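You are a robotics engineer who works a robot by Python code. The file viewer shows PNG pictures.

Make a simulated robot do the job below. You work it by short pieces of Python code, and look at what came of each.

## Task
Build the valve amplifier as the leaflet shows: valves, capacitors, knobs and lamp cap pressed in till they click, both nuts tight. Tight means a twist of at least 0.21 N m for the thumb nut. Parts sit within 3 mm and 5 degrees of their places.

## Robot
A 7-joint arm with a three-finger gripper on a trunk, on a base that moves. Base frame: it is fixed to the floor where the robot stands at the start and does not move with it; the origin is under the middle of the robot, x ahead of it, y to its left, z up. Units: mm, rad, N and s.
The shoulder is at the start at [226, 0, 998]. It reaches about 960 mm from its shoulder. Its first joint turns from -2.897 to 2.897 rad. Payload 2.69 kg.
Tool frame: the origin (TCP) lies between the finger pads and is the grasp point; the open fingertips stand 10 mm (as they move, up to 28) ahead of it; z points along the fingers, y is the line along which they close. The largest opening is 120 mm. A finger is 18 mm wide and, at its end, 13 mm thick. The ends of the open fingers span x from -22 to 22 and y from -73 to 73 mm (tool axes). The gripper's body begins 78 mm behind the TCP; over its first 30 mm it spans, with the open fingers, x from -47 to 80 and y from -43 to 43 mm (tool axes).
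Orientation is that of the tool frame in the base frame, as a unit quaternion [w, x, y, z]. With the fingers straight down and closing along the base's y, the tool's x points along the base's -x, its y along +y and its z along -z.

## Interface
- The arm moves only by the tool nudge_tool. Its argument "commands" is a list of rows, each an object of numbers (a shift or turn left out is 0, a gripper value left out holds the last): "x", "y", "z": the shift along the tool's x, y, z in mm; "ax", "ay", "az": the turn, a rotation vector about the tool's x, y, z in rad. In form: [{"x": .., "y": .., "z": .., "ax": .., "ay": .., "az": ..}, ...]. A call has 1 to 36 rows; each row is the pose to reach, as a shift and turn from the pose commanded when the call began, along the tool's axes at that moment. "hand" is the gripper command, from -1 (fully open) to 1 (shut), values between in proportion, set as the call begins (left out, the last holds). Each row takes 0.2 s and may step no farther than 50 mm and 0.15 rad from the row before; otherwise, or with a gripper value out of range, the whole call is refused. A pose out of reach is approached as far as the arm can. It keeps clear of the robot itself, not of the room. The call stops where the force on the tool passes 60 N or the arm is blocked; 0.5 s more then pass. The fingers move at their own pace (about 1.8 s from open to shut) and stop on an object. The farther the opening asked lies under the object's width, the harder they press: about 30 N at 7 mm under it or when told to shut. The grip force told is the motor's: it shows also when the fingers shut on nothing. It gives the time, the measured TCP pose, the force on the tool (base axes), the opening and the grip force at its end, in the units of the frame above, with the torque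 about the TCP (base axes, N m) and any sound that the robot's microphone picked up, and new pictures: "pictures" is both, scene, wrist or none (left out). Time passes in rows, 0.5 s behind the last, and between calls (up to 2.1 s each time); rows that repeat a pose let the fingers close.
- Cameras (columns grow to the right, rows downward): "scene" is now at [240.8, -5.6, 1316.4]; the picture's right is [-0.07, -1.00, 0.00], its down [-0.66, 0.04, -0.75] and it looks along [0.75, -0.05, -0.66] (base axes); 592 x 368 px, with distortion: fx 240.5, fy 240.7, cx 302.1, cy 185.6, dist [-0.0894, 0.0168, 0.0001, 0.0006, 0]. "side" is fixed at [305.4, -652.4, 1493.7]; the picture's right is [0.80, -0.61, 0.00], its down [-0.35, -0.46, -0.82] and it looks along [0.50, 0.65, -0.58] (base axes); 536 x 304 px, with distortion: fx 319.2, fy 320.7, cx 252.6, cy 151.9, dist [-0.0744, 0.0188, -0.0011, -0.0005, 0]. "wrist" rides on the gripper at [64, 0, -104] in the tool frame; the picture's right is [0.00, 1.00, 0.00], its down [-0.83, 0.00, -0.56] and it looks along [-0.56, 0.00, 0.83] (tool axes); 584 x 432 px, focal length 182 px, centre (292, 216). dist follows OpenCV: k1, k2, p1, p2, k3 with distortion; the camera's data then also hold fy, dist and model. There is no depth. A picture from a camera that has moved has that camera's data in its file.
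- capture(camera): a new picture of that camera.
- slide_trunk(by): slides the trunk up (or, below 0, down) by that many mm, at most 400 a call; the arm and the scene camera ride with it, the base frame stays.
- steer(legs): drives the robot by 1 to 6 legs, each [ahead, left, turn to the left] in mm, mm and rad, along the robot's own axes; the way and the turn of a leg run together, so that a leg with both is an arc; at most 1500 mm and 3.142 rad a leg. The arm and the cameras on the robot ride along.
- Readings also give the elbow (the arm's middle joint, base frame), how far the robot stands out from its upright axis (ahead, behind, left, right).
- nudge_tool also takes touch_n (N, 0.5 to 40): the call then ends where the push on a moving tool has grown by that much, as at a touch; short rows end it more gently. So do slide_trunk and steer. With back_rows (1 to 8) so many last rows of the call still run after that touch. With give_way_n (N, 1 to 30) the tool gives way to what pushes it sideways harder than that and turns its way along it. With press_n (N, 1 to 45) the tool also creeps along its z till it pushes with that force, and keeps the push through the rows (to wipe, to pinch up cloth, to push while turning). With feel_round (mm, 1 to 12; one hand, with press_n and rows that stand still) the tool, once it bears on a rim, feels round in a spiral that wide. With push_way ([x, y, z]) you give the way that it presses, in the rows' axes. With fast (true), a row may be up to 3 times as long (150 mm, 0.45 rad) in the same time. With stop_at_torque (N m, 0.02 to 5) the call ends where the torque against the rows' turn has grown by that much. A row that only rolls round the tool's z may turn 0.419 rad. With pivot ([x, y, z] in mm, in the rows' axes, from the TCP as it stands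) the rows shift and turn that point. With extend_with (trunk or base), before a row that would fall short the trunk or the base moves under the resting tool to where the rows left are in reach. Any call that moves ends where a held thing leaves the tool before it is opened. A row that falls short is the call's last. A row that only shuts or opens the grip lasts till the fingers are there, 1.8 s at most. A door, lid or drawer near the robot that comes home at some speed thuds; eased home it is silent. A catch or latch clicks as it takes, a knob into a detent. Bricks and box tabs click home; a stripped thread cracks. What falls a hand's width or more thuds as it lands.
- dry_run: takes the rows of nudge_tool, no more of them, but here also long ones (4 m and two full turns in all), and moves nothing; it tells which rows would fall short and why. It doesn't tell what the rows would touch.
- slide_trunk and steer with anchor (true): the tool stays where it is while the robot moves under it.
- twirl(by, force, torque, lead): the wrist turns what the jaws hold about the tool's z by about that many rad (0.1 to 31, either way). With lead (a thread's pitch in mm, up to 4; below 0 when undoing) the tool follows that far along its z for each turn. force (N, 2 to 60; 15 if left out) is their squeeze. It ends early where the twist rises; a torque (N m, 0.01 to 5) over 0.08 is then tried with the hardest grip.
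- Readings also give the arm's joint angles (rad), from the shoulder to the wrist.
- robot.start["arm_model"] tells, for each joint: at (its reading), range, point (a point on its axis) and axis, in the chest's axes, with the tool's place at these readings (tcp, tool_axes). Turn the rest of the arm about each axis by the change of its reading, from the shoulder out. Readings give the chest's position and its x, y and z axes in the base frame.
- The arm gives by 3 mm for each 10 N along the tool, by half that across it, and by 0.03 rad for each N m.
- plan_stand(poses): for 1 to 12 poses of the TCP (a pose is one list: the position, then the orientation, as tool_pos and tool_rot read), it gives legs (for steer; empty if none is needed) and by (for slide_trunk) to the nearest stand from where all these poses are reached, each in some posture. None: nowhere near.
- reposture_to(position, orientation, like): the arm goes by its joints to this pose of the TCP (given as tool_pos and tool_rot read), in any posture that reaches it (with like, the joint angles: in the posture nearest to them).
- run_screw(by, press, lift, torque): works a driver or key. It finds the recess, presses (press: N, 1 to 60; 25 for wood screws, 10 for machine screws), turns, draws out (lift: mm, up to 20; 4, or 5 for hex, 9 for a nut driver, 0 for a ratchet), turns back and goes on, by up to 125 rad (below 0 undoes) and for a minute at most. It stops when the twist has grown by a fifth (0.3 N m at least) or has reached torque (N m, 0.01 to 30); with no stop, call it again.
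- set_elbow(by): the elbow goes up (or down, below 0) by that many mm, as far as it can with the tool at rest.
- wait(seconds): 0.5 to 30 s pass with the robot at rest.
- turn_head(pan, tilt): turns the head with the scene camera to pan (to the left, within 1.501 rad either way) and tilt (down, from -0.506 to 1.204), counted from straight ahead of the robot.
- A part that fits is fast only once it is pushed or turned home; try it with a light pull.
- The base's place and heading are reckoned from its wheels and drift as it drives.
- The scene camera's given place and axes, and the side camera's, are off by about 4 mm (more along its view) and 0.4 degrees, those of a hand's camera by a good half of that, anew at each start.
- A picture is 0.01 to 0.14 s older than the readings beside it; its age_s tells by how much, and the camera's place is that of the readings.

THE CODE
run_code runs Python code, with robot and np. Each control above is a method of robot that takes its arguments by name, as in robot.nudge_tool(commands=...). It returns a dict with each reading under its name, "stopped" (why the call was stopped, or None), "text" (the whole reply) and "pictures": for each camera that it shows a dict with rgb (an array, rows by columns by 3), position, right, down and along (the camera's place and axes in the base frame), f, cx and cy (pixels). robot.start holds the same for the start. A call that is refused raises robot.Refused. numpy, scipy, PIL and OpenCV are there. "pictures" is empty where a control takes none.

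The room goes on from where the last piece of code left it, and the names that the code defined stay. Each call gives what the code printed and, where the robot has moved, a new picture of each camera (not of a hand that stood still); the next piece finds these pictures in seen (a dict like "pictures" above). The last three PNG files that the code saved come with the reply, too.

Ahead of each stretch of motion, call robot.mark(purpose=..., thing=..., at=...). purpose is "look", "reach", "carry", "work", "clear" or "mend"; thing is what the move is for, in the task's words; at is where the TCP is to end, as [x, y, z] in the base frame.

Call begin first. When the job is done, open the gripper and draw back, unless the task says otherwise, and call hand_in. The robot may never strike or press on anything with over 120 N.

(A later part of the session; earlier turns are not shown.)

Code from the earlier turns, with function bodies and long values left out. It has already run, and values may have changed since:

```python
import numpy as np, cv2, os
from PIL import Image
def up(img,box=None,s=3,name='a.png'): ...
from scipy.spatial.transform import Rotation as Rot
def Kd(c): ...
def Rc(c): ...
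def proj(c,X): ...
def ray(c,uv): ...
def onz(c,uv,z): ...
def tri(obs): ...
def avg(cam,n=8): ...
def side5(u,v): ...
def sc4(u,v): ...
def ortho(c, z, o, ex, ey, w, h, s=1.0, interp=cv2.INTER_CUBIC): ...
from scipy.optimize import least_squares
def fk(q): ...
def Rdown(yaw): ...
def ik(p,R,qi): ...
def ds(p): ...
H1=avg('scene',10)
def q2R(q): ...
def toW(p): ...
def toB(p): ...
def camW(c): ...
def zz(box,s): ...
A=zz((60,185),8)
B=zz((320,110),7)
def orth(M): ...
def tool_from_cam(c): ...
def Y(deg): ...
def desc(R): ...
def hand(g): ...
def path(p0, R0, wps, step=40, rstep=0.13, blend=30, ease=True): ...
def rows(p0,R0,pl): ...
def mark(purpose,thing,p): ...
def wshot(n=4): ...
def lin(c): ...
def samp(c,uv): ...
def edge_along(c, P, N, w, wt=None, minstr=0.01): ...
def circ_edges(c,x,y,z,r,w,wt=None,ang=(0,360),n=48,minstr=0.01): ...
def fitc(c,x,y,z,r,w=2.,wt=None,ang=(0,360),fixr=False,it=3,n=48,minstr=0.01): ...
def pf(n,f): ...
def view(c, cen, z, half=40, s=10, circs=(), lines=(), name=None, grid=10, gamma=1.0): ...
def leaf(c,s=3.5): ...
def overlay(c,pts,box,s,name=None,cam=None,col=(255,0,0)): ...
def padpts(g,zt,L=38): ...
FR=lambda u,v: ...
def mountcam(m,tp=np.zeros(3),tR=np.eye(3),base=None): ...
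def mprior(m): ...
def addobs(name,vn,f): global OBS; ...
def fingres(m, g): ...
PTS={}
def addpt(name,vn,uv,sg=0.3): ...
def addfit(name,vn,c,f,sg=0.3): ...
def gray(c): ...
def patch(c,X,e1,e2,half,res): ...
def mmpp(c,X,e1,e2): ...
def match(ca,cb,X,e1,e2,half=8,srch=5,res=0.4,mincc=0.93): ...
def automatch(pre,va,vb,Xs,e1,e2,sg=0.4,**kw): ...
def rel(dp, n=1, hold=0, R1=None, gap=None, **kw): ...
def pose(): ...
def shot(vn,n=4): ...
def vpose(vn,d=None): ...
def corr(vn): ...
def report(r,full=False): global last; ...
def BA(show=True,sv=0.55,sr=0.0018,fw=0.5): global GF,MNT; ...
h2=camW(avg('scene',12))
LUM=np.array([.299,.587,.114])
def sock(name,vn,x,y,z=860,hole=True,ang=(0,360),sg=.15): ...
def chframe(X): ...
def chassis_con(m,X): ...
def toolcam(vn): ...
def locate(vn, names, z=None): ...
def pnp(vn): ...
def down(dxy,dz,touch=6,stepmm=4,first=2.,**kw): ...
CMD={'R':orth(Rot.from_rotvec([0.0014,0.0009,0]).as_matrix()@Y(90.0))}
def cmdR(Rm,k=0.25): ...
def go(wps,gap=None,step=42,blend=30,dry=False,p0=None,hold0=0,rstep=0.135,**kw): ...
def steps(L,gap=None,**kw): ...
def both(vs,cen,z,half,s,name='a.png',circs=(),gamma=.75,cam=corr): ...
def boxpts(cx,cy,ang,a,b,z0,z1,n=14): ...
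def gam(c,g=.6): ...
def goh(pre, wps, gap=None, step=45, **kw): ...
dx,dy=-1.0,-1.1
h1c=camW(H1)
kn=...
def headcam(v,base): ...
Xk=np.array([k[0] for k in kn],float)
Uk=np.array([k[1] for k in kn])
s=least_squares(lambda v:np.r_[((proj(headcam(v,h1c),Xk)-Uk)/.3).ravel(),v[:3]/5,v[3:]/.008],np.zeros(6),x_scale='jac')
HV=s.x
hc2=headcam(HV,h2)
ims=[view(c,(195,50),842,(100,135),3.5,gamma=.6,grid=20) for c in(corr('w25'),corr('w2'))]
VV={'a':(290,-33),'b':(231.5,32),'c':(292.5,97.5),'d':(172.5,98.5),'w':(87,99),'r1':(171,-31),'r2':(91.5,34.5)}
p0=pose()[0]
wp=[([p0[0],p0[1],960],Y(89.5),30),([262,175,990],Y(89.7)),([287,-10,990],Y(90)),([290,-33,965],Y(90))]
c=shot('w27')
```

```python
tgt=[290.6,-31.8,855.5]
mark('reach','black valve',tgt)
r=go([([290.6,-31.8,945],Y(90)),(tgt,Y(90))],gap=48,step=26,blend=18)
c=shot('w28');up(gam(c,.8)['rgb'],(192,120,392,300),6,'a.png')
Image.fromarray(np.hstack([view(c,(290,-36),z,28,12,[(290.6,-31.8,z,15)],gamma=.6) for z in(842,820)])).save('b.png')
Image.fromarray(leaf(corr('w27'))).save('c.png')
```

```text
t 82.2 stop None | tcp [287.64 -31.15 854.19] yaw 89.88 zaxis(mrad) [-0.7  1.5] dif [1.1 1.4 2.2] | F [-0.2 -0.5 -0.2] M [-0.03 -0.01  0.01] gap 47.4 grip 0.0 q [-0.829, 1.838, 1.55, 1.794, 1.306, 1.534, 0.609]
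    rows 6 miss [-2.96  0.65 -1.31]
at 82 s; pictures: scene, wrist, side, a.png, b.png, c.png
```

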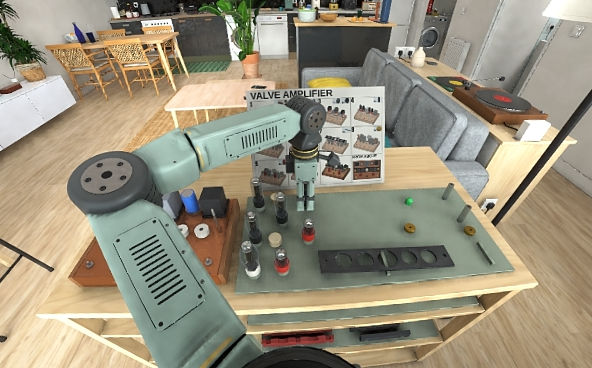

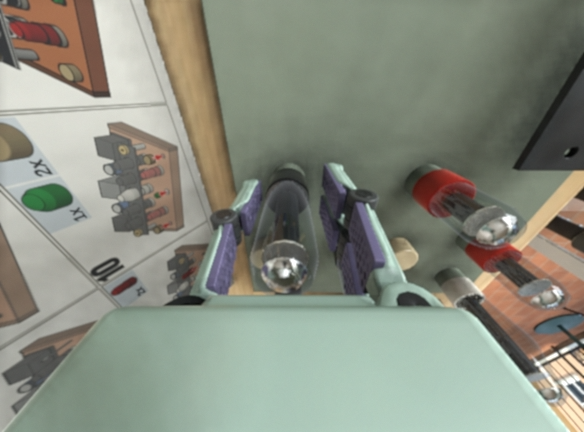

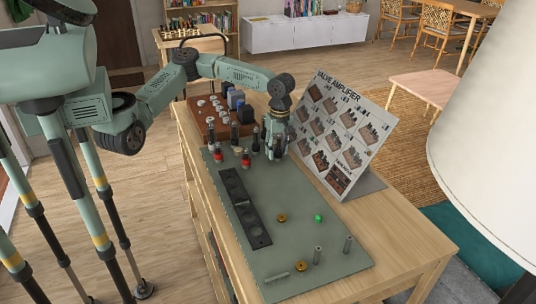

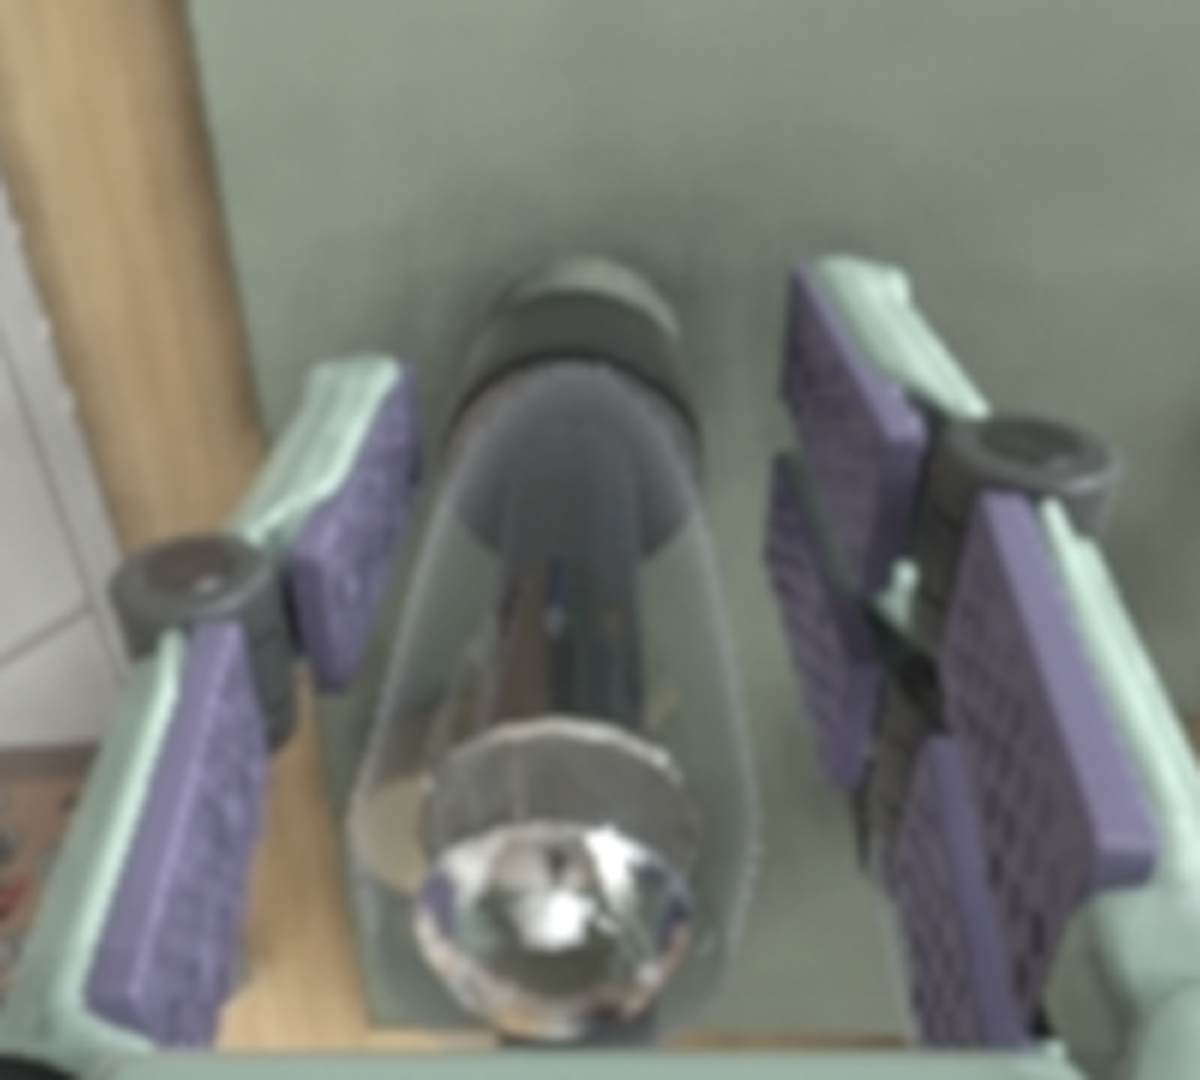

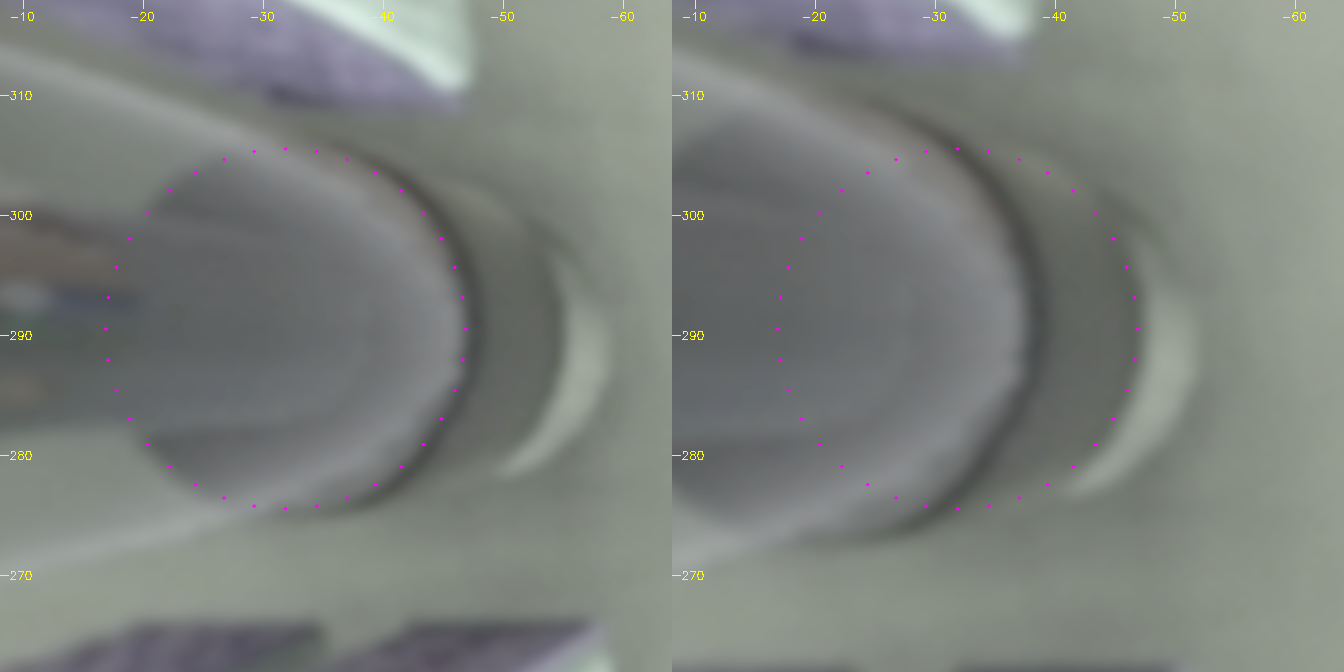

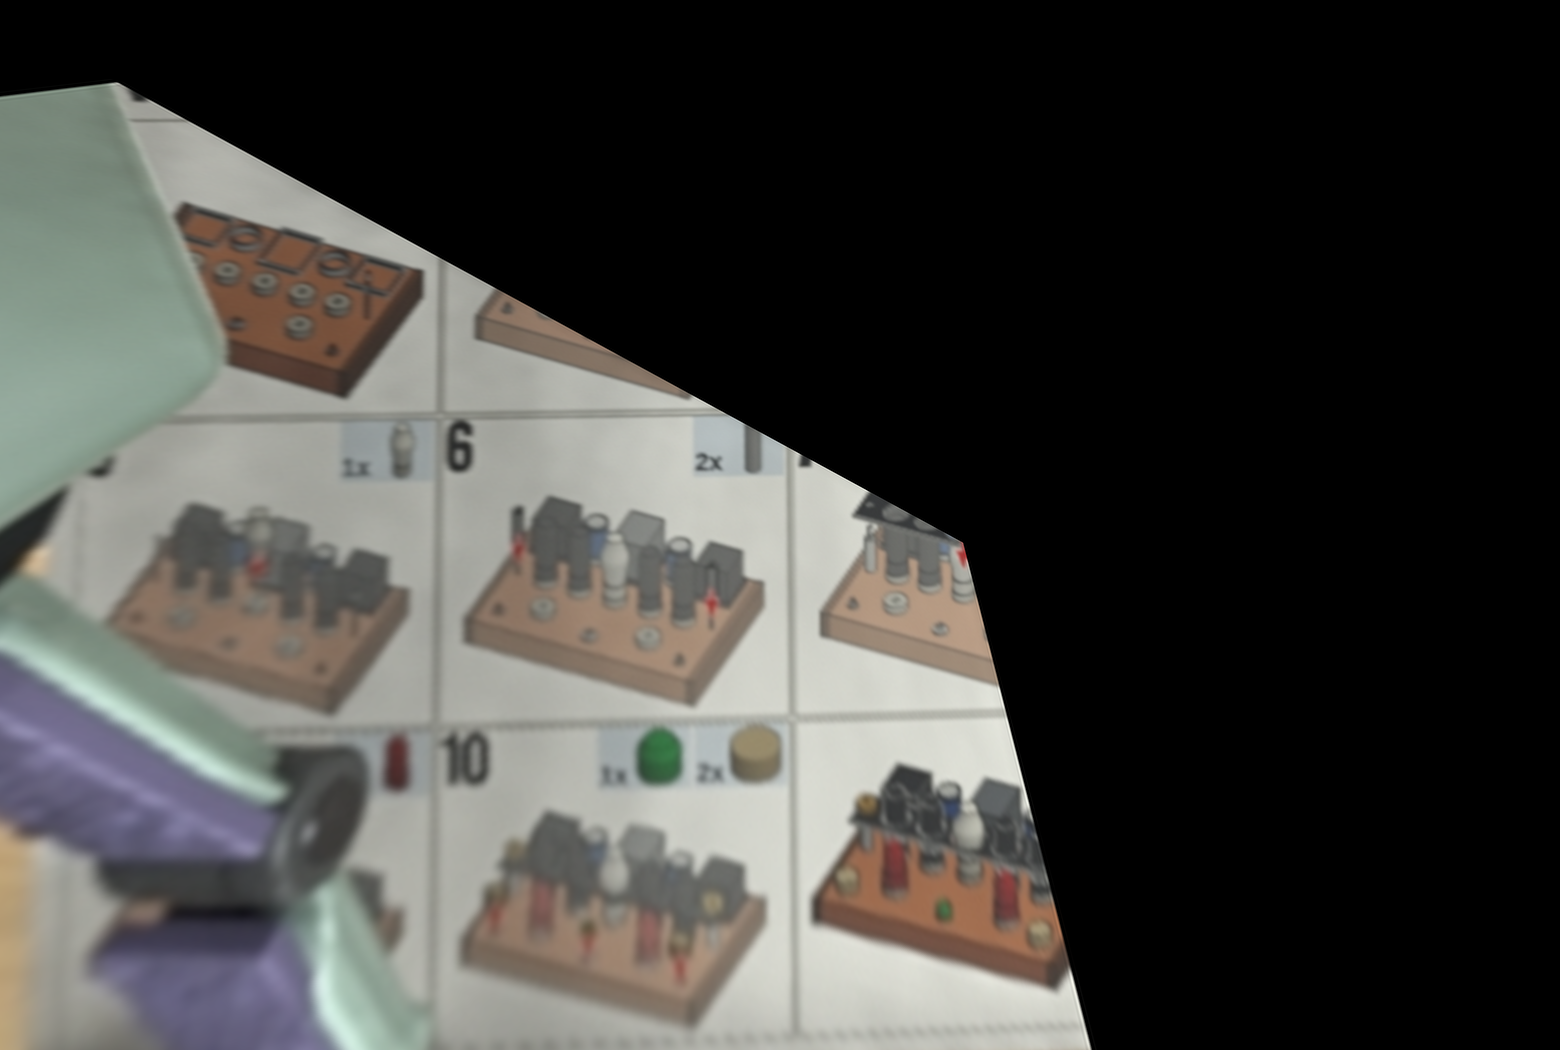

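```python
mark('reach','black valve',[290.6,-32.3,855])
r=steps([(3.0,-1.0,.8)],gap=39)
c=shot('w29',2)
def valvefit(c,x,y,ztop,r=15.3,pr=True):
    f=fitc(c,x,y,ztop-22,r,2.,LUM,ang=(215,300),fixr=True,n=24)
    f2=fitc(c,x,y,ztop,r-.3,1.5,-LUM,ang=(200,340),fixr=True,n=32)
    if pr: pf('  base foot',f);pf('  base top',f2)
    return f,f2
valvefit(c,290.6,-32.3,842)
Image.fromarray(np.hstack([view(c,(290,-36),z,28,12,[(290.6,-32.3,z,15.3)],gamma=.6) for z in(842,820)])).save('b.png')
```

```text
t 83.0 stop None | tcp [290.7  -31.75 855.33] yaw 89.86 zaxis(mrad) [-0.9  2. ] dif [-1.8  0.8 -0.5] | F [-0.5 -0.5 -0.1] M [-0.03  0.02  0.01] gap 38.9 grip 0.2 q [-0.822, 1.838, 1.55, 1.78, 1.304, 1.538, 0.616]
    moved [ 3.06 -0.6   1.14]
  base foot (290.11 -32.57 820.0) r 15.30 n 24 rms 0.12
  base top (290.10 -31.70 842.0) r 15.00 n 31 rms 0.17
at 83 s; pictures: scene, wrist, side, b.png
```

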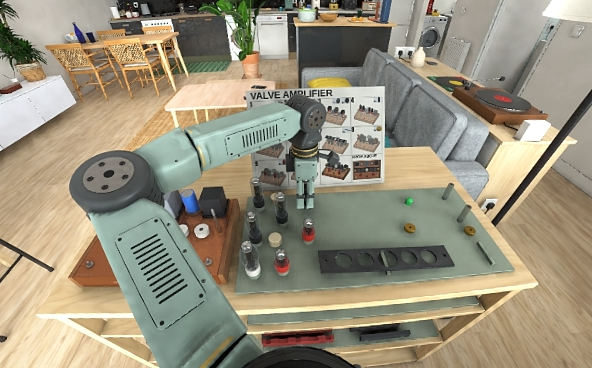

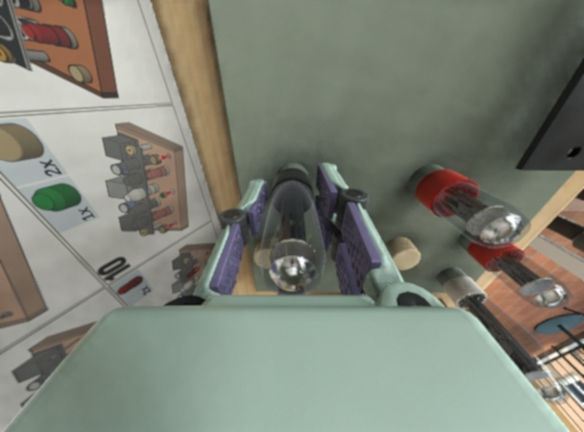

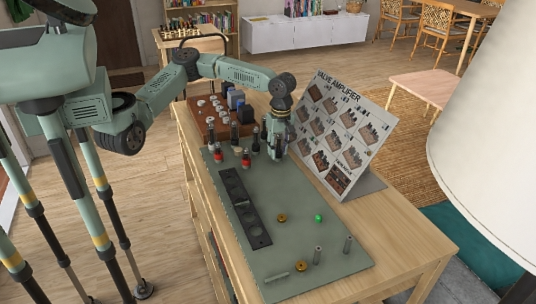

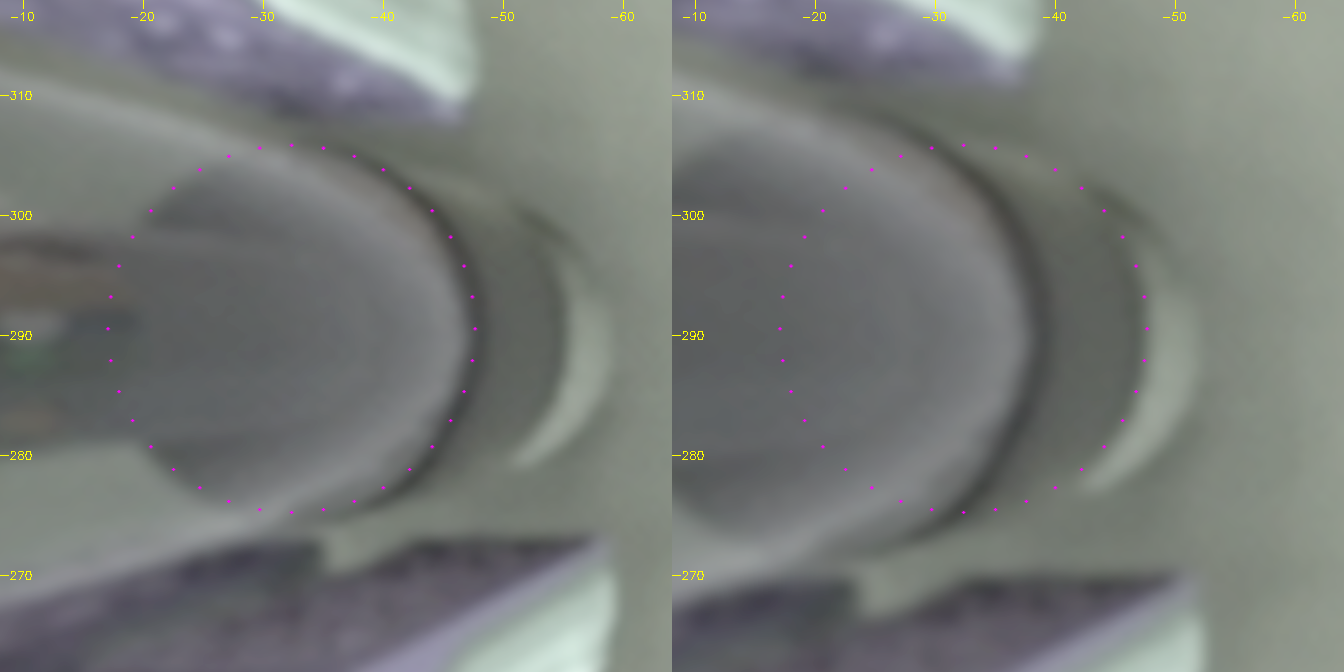

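```python
mark('reach','black valve',[290.3,-32.1,855])
r=steps([(-.3,-.3,0)]*2,gap=24)
c=shot('w30');t=toolcam('w30');zt=842-vpose('w30')[0][2];print(zt);valvefit(t,0,-.5,zt)
def vshow(vns,zt,name='a.png',r=15.3,zs=(0,-22,59)):
    ims=[np.hstack([view(toolcam(v),(0,-3),zt+z,20,11,[(0,0,zt+z,r if z<=0 else 11)],gamma=.6) for z in zs]) for v in vns]
    Image.fromarray(np.vstack(ims)).save(name)
vshow(['w29','w30'],zt)
```

```text
t 84.4 stop None | tcp [290.34 -31.76 855.33] yaw 89.86 zaxis(mrad) [-0.9  2. ] dif [-1.7  0.9 -0.5] | F [-0.1  0.3  0.7] M [-0.01  0.02 -0.01] gap 31.6 grip 29.1 q [-0.822, 1.838, 1.55, 1.782, 1.304, 1.538, 0.614]
    moved [-0.36 -0.01 -0.  ]
-13.329054505898739
  base foot (0.04 -0.89 -35.3) r 15.30 n 23 rms 0.09
  base top (-0.06 -0.02 -13.3) r 15.00 n 31 rms 0.20
at 84 s; pictures: scene, wrist, side, a.png
```

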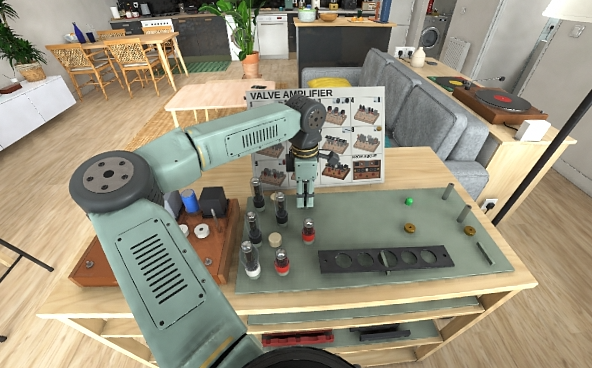

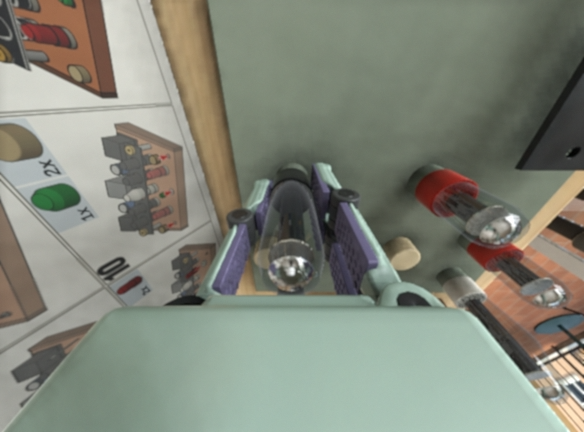

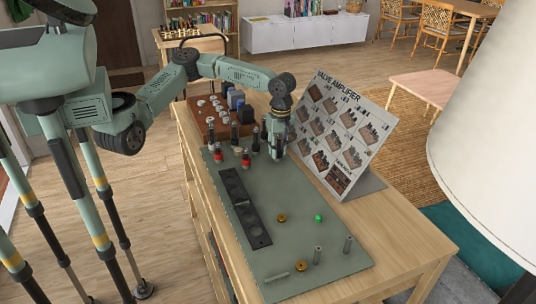

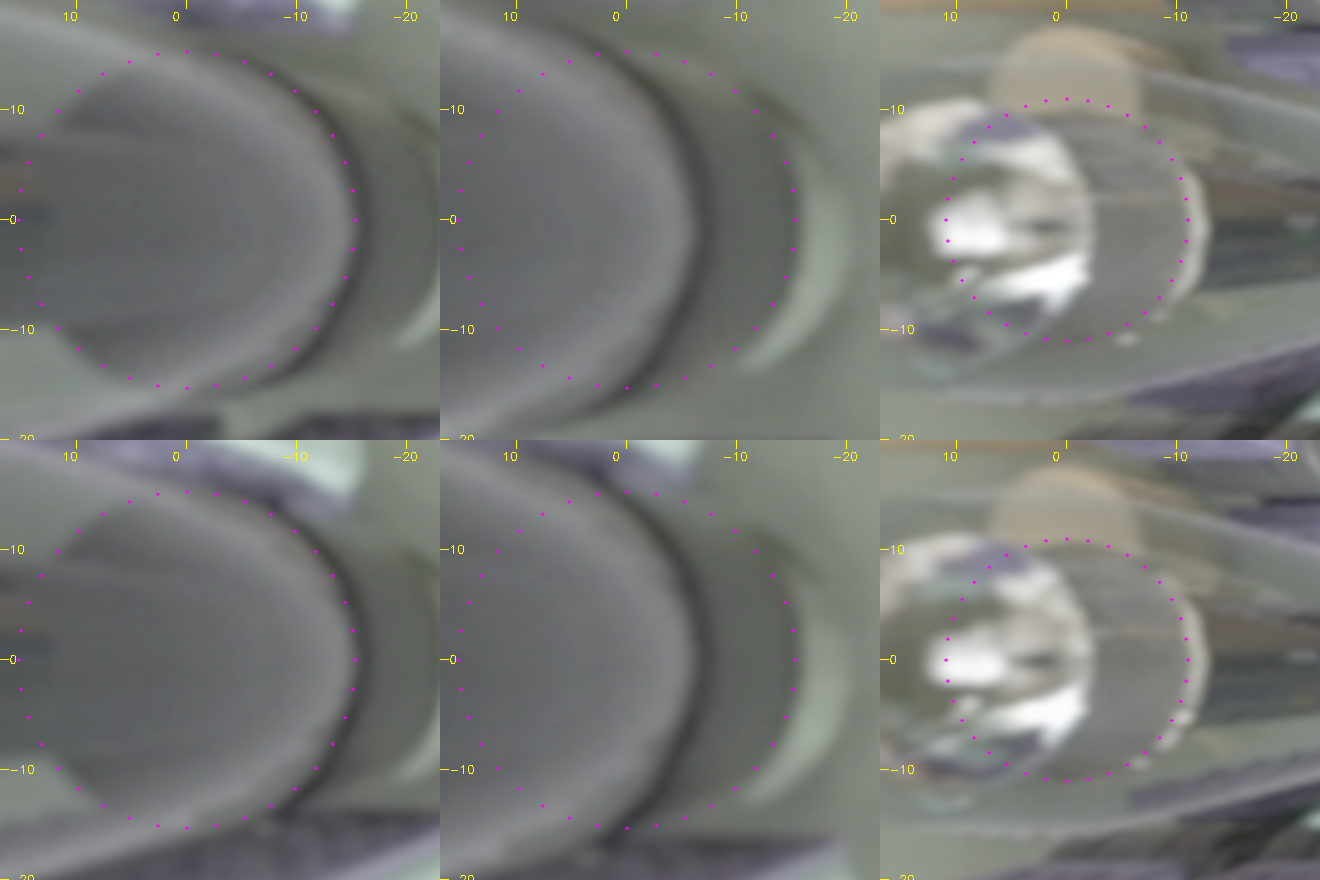

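```python
import time;t0=time.time();BA(show=['s1','s2','s3','s4','s5','r1','r2','ringL','ringR','cap1','cap2']);print(time.time()-t0)
P_=PTS['s1'];tgt=[P_[0],P_[1]+.5,912]
mark('carry','black valve',tgt)
p0=pose()[0]
wp=[([p0[0],p0[1],885],Y(90),15),([p0[0],p0[1],950],Y(90),32),([280,10,995],Y(90)),([190,395,990],Y(90)),([tgt[0],tgt[1],955],Y(90)),(tgt,Y(90),20)]
r=go(wp,step=45)
c=shot('w31');up(gam(c,.8)['rgb'],(152,0,512,310),3.5,'b.png')
locate('w31',['s2','r1']);t=toolcam('w31');valvefit(t,0,-.5,zt);vshow(['w30','w31'],zt)
both(['w31'],PTS['s1']-[0,5,0],PTS['s1'][2],28,12,name='c.png',circs=[(*PTS['s1'],16.9),(*PTS['s1'],4.5)])
```

```text
mount [ 1.52  0.42 -2.25] [ 1.74 -1.32 -3.57] sd [0.5  0.31 0.98] [1.95 1.44 1.63] fing [10.69 27.68 46.68  1.72  0.29 -0.25 -0.97]
  w1 dv [0.2 0.2 0.3] [ 0.4 -1.6  1. ] rms 0.30 {}
  w10 dv [-0.1 -0.1 -0.1] [ 0. -0. -0.] rms 0.01 {}
  w12 dv [-0.2 -0.   0.2] [-0.   0.5  0.2] rms 0.02 {}
  w13 dv [ 0.2  0.1 -0.2] [-0.1 -0.3 -0.5] rms 0.02 {}
  w14 dv [ 0.2  0.2 -0.2] [-0.  -0.3 -0.6] rms 0.02 {}
  w17 dv [ 0.1 -0.1 -0. ] [-1.  -0.3 -1. ] rms 0.06 {}
  w18 dv [-0.1 -0.  -0.6] [ 0.5 -0.6  0.9] rms 0.05 {}
  w2 dv [ 0.2 -0.1  0.1] [-0.1 -0.2 -0.4] rms 0.08 {}
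  w21 dv [-0.4  0.3  0.3] [-0.   0.6 -1. ] rms 0.02 {}
  w22 dv [ 0.1 -0.5  0.3] [-0.3  0.2  0.6] rms 0.03 {}
  w25 dv [-0.1  0.1  0.1] [ 0.1  0.2 -0.1] rms 0.01 {}
  w26 dv [ 0.4 -0.  -0.4] [-0.2 -0.8 -0.2] rms 0.02 {}
  w3 dv [-0.3 -0.3 -0.1] [0.1 0.6 0.6] rms 0.08 {}
  w4 dv [-0.   0.4 -0.2] [ 0.1 -0.7 -0.4] rms 0.07 {}
  w5 dv [-0.  -0.3 -0. ] [-0.6  0.4  0.4] rms 0.06 {}
  w6 dv [-0.2  0.   0.5] [-0.3  0.7 -0.2] rms 0.07 {}
  w7 dv [0.2 0.4 0.2] [ 0.3  0.3 -0.5] rms 0.02 {}
  w8 dv [-0.2 -0.1  0.4] [0.2 0.6 0.7] rms 0.03 {}
  w9 dv [ 0.  -0.1 -0.6] [-0.1 -0.9  0.3] rms 0.03 {}
   cap1 [ 283.64 -194.81  866.84] sd [0.35 0.75 1.46] 3
   cap2 [ 310.79 -290.54  868.18] sd [0.39 0.55 1.21] 4
   s5 [181.7  226.49 857.65] sd [0.34 0.5  0.99] 4
   s4 [182.27 277.45 857.66] sd [0.3  0.49 0.99] 7
   r2 [120.04 252.19 857.64] sd [0.42 0.51 0.99] 8
   ringL [259.47 394.02 857.68] sd [0.38 0.6  0.48] 1
   s3 [182.9  331.32 857.65] sd [0.27 0.49 0.99] 6
   s2 [183.52 385.2  857.64] sd [0.28 0.52 0.99] 6
   r1 [121.86 411.87 857.65] sd [0.4  0.56 0.99] 7
   ringR [258.01 266.9  857.68] sd [0.39 0.72 0.49] 1
   s1 [184.09 436.13 857.65] sd [0.31 0.57 0.99] 3
14.992095470428467
t 88.7 stop None | tcp [183.77 435.93 912.5 ] yaw 89.97 zaxis(mrad) [ 1.1 -0.6] dif [-0.2 -0.4  1. ] | F [ 0.1  0.3 -1.1] M [0.   0.   0.02] gap 31.6 grip 29.0 q [-1.552, 1.784, 1.429, 1.407, 1.379, 1.742, 1.684]
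    rows 19 miss [-0.33 -0.71  0.5 ]
w31 ['s2', 'r1'] tcp [183.69 435.63 912.5 ] yaw 89.98 zaxis(mrad) [ 1.  -0.7] dv [-0.1 -0.3 -0. ] res px 0.0
  base foot (-0.15 -1.04 -35.3) r 15.30 n 24 rms 0.07
  base top (-0.12 -0.17 -13.3) r 15.00 n 31 rms 0.20
at 89 s; pictures: scene, wrist, side, b.png, a.png, c.png
```

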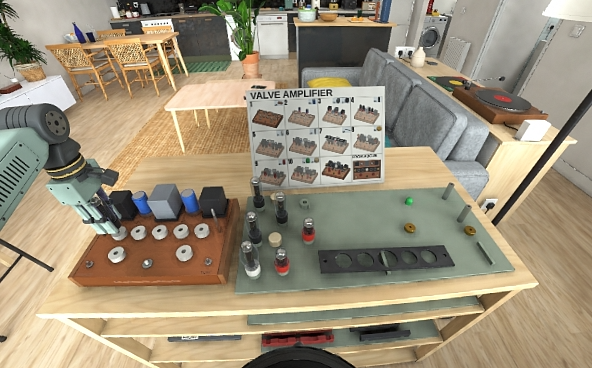

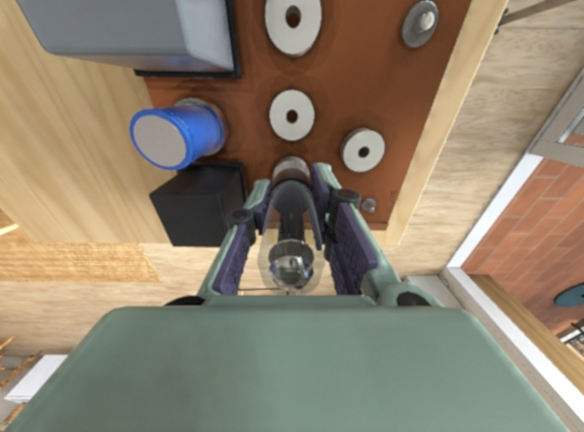

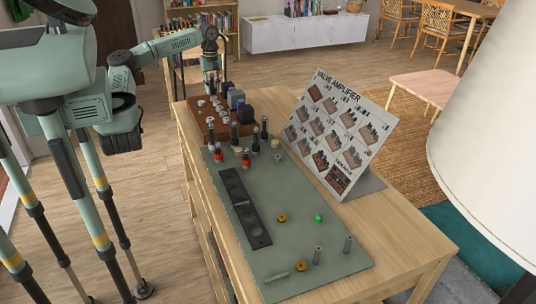

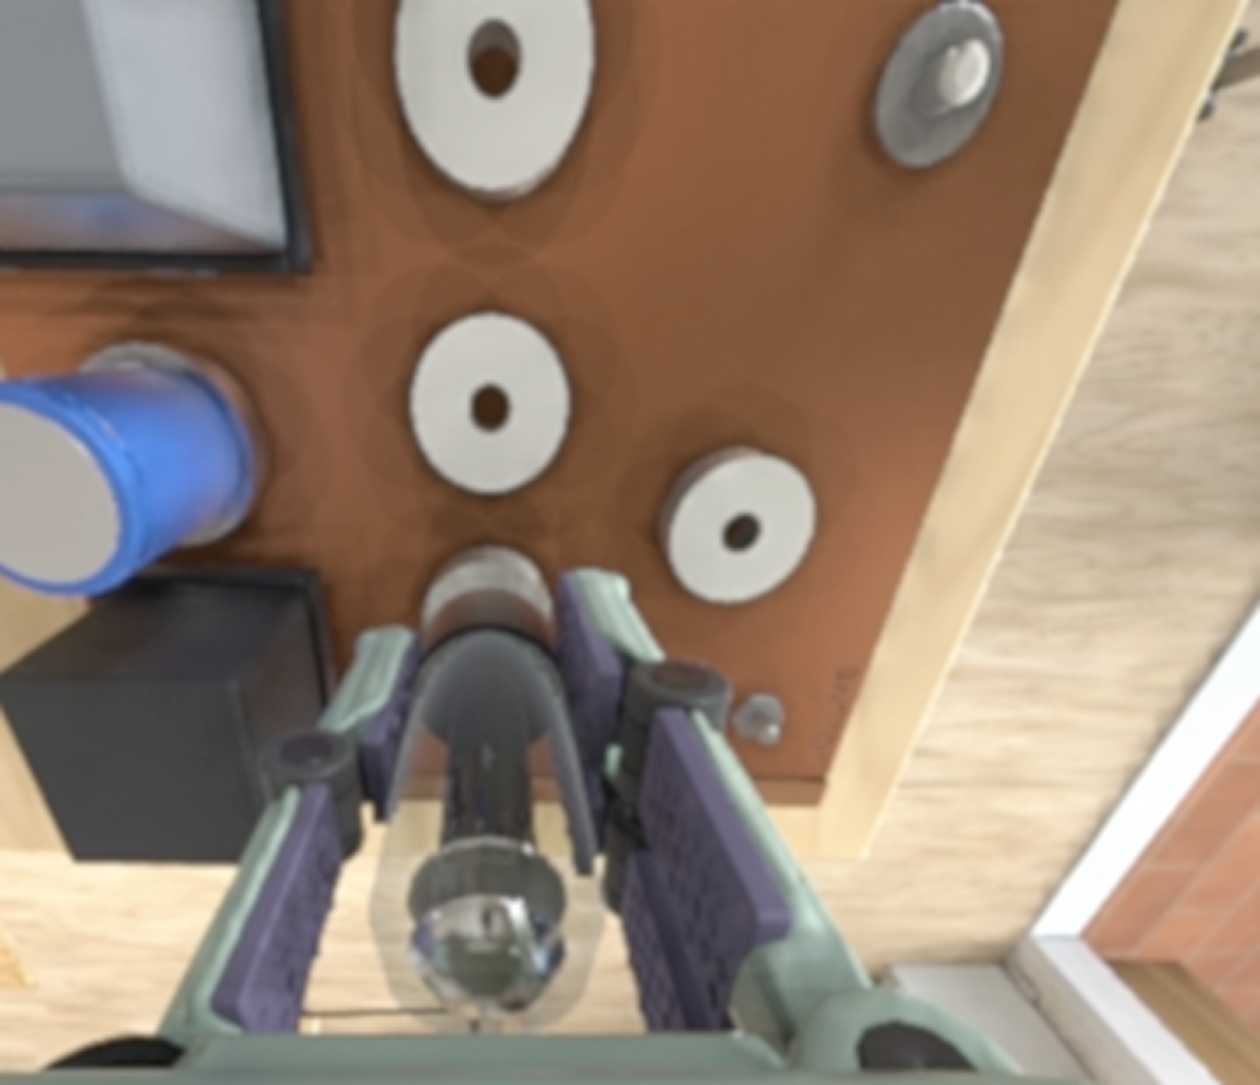

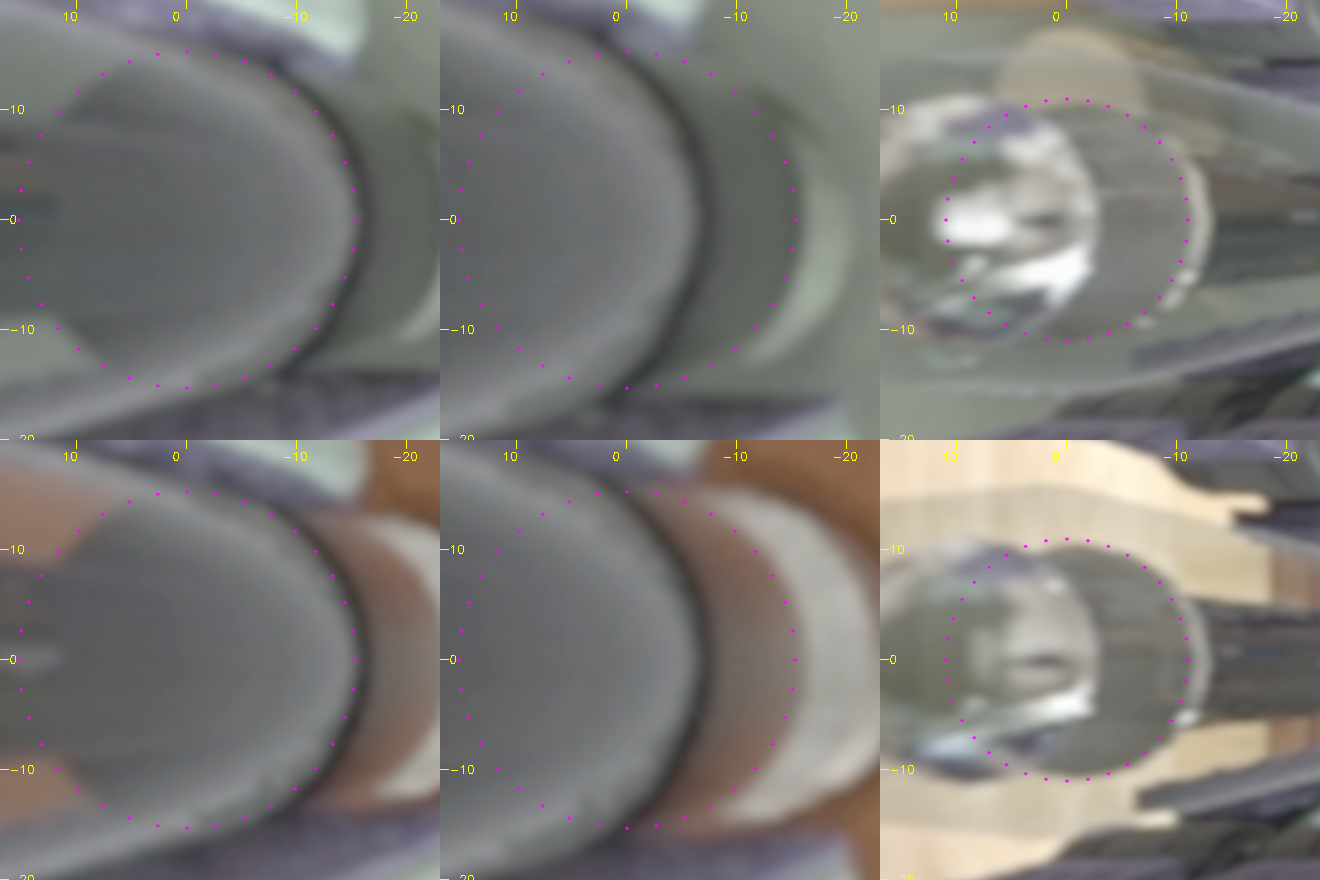

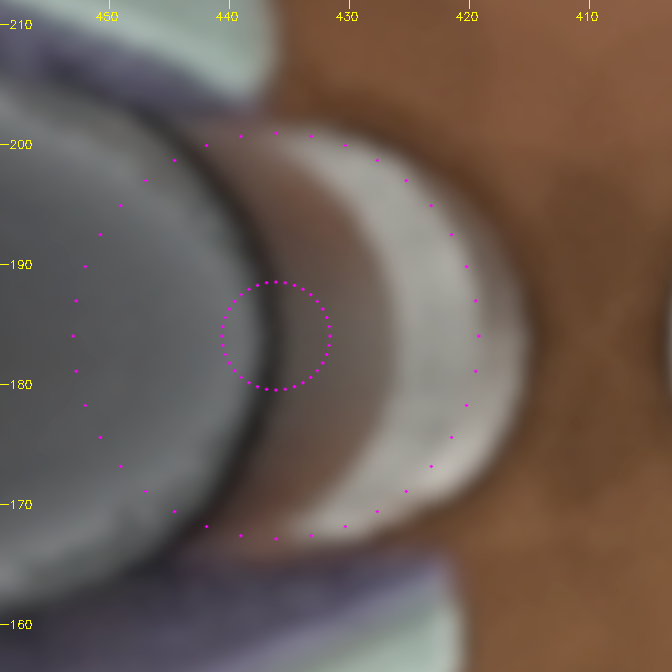

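```python
mark('work','black valve',[184.2,436.5,893])
dx,dy=.5,.9
r=steps([(dx,dy,-2)]+[(dx,dy,-z) for z in(5,8,11,14,17,20,23,25,27)],touch_n=8)
c=shot('w32');locate('w32',['s2','r1']);t=toolcam('w32');valvefit(t,0,-.5,zt,r=16);vshow(['w31','w32'],zt,r=16)
```

```text
t 91.0 stop stopped in row 9: the force on the tool changed by as much as was asked; the commanded pose now lies on the row's line, as far along as the tool got | tcp [184.24 437.97 892.87] yaw 89.93 zaxis(mrad) [-1.   1.7] dif [-1.5  0.4  0.5] | F [-2.2  2.7 -0.4] M [ 0.12  0.09 -0.02] gap 31.6 grip 29.5 q [-1.555, 1.761, 1.45, 1.424, 1.401, 1.717, 1.679]
    heard: snap
    stopped in row 9: the force on the tool changed by as much as was asked; the commanded pose now lies on the row's line, as far along as the tool got
    moved [  0.47   2.04 -19.63]
w32 ['s2', 'r1'] tcp [184.32 437.13 893.07] yaw 89.95 zaxis(mrad) [-1.1  1.5] dv [ 0.1 -0.8  0.2] res px 0.03
  base foot (-1.04 -0.63 -35.3) r 16.00 n 17 rms 0.18
  base top (-0.19 0.61 -13.3) r 15.70 n 32 rms 0.13
at 91 s; pictures: scene, wrist, side, a.png
```

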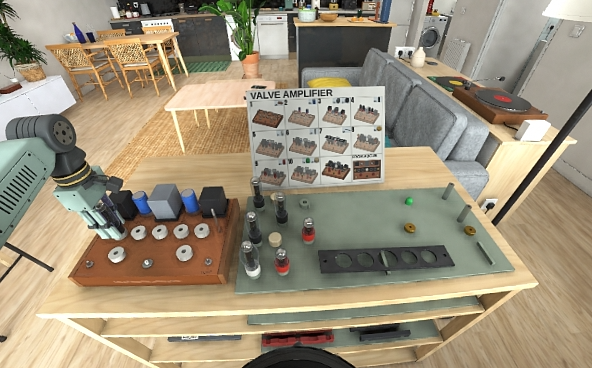

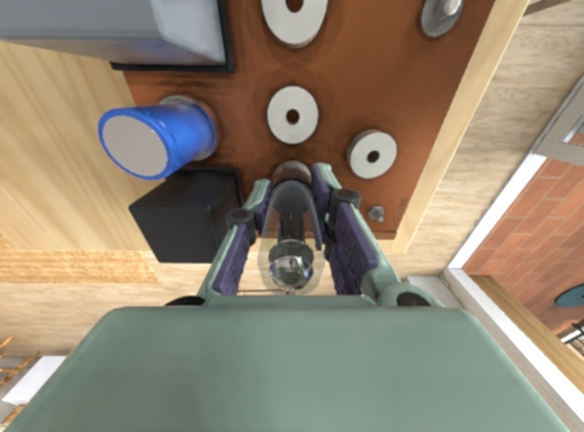

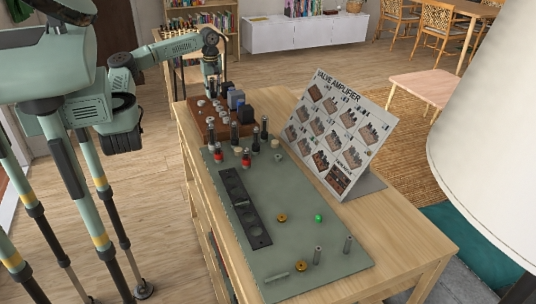

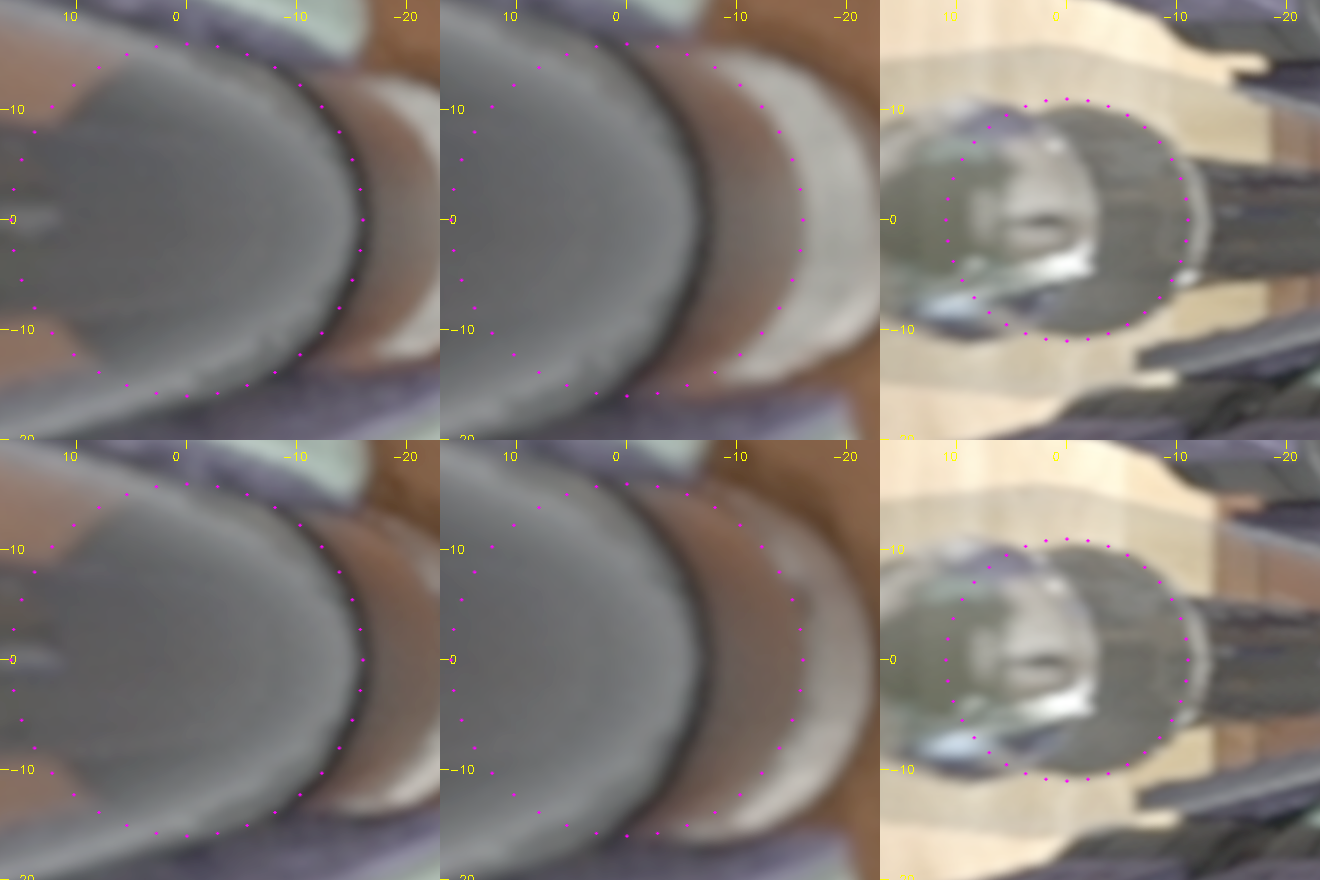

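```python
def pull(thing,dz=2.0):
    p0=pose()[0];mark('work',thing,p0+[0,0,1]);r=steps([(0,0,dz)]*3)
    f=r.get('mean force',r['wrist_force']);return f[2]
def reach_valve(xy,z,thing,gap=48,ztop=995,via=None,yaw=90):
    p0=pose()[0];tgt=[xy[0],xy[1],z];v=np.array([xy[0]-p0[0],xy[1]-p0[1]]);v=v/np.linalg.norm(v)
    wp=[([p0[0],p0[1],ztop-15],CMD['R'],32),([p0[0]+30*v[0],p0[1]+30*v[1],ztop+8],Y(yaw))]+(via or [])+[([xy[0]-25*v[0],xy[1]-25*v[1],990],Y(yaw)),([xy[0],xy[1],965],Y(yaw)),(tgt,Y(yaw),26)]
    mark('reach',thing,tgt);return goh([(0,0,-.7)]*2,wp,gap=gap)
def look_valve(vn,xy,ztop=842,r=16,name='a.png'):
    c=shot(vn,3);f,f2=valvefit(c,xy[0],xy[1],ztop,r)
    Image.fromarray(np.hstack([view(c,(xy[0],xy[1]-5),z,24,12,[(f['x'],f['y'],z,r)],gamma=.6) for z in(ztop,ztop-22)])).save(name)
    p=vpose(vn)[0];print('offset',f['x']-p[0],f['y']-p[1]);return f,f2
F=pull('black valve');print(F)
if F<-2:
    reach_valve(VV['b'],855.3,'black valve')
    f,f2=look_valve('w33',VV['b'])
```

```text
t 91.7 stop None | tcp [184.17 437.96 892.83] yaw 89.93 zaxis(mrad) [0.1 1.3] dif [-1.6  0.3  0.5] | F [ 1.1  5.3 -4.3] M [ 0.19 -0.01 -0.01] gap 31.6 grip 29.0 q [-1.557, 1.761, 1.449, 1.426, 1.401, 1.716, 1.677]
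    mean force: [2.72, 4.93, -3.76]
    moved [-0.07 -0.   -0.04]
-3.76
t 97.0 stop None | tcp [230.73  29.57 859.16] yaw 89.95 zaxis(mrad) [ 1.2 -3.6] dif [-1.5  0.3  0.7] | F [ 0.1  0.5 -0.7] M [-0.02  0.01  0.  ] gap 48.3 grip 0.0 q [-1.079, 1.861, 1.492, 2.004, 1.274, 1.515, 0.642]
    rows 20 miss [-0.77 -2.43  3.86]
  base foot (231.51 33.42 820.0) r 16.00 n 23 rms 0.11
  base top (231.39 34.29 842.0) r 15.70 n 31 rms 0.21
offset 0.7784132135905963 3.8523395289455635
at 97 s; pictures: scene, wrist, side, a.png
```

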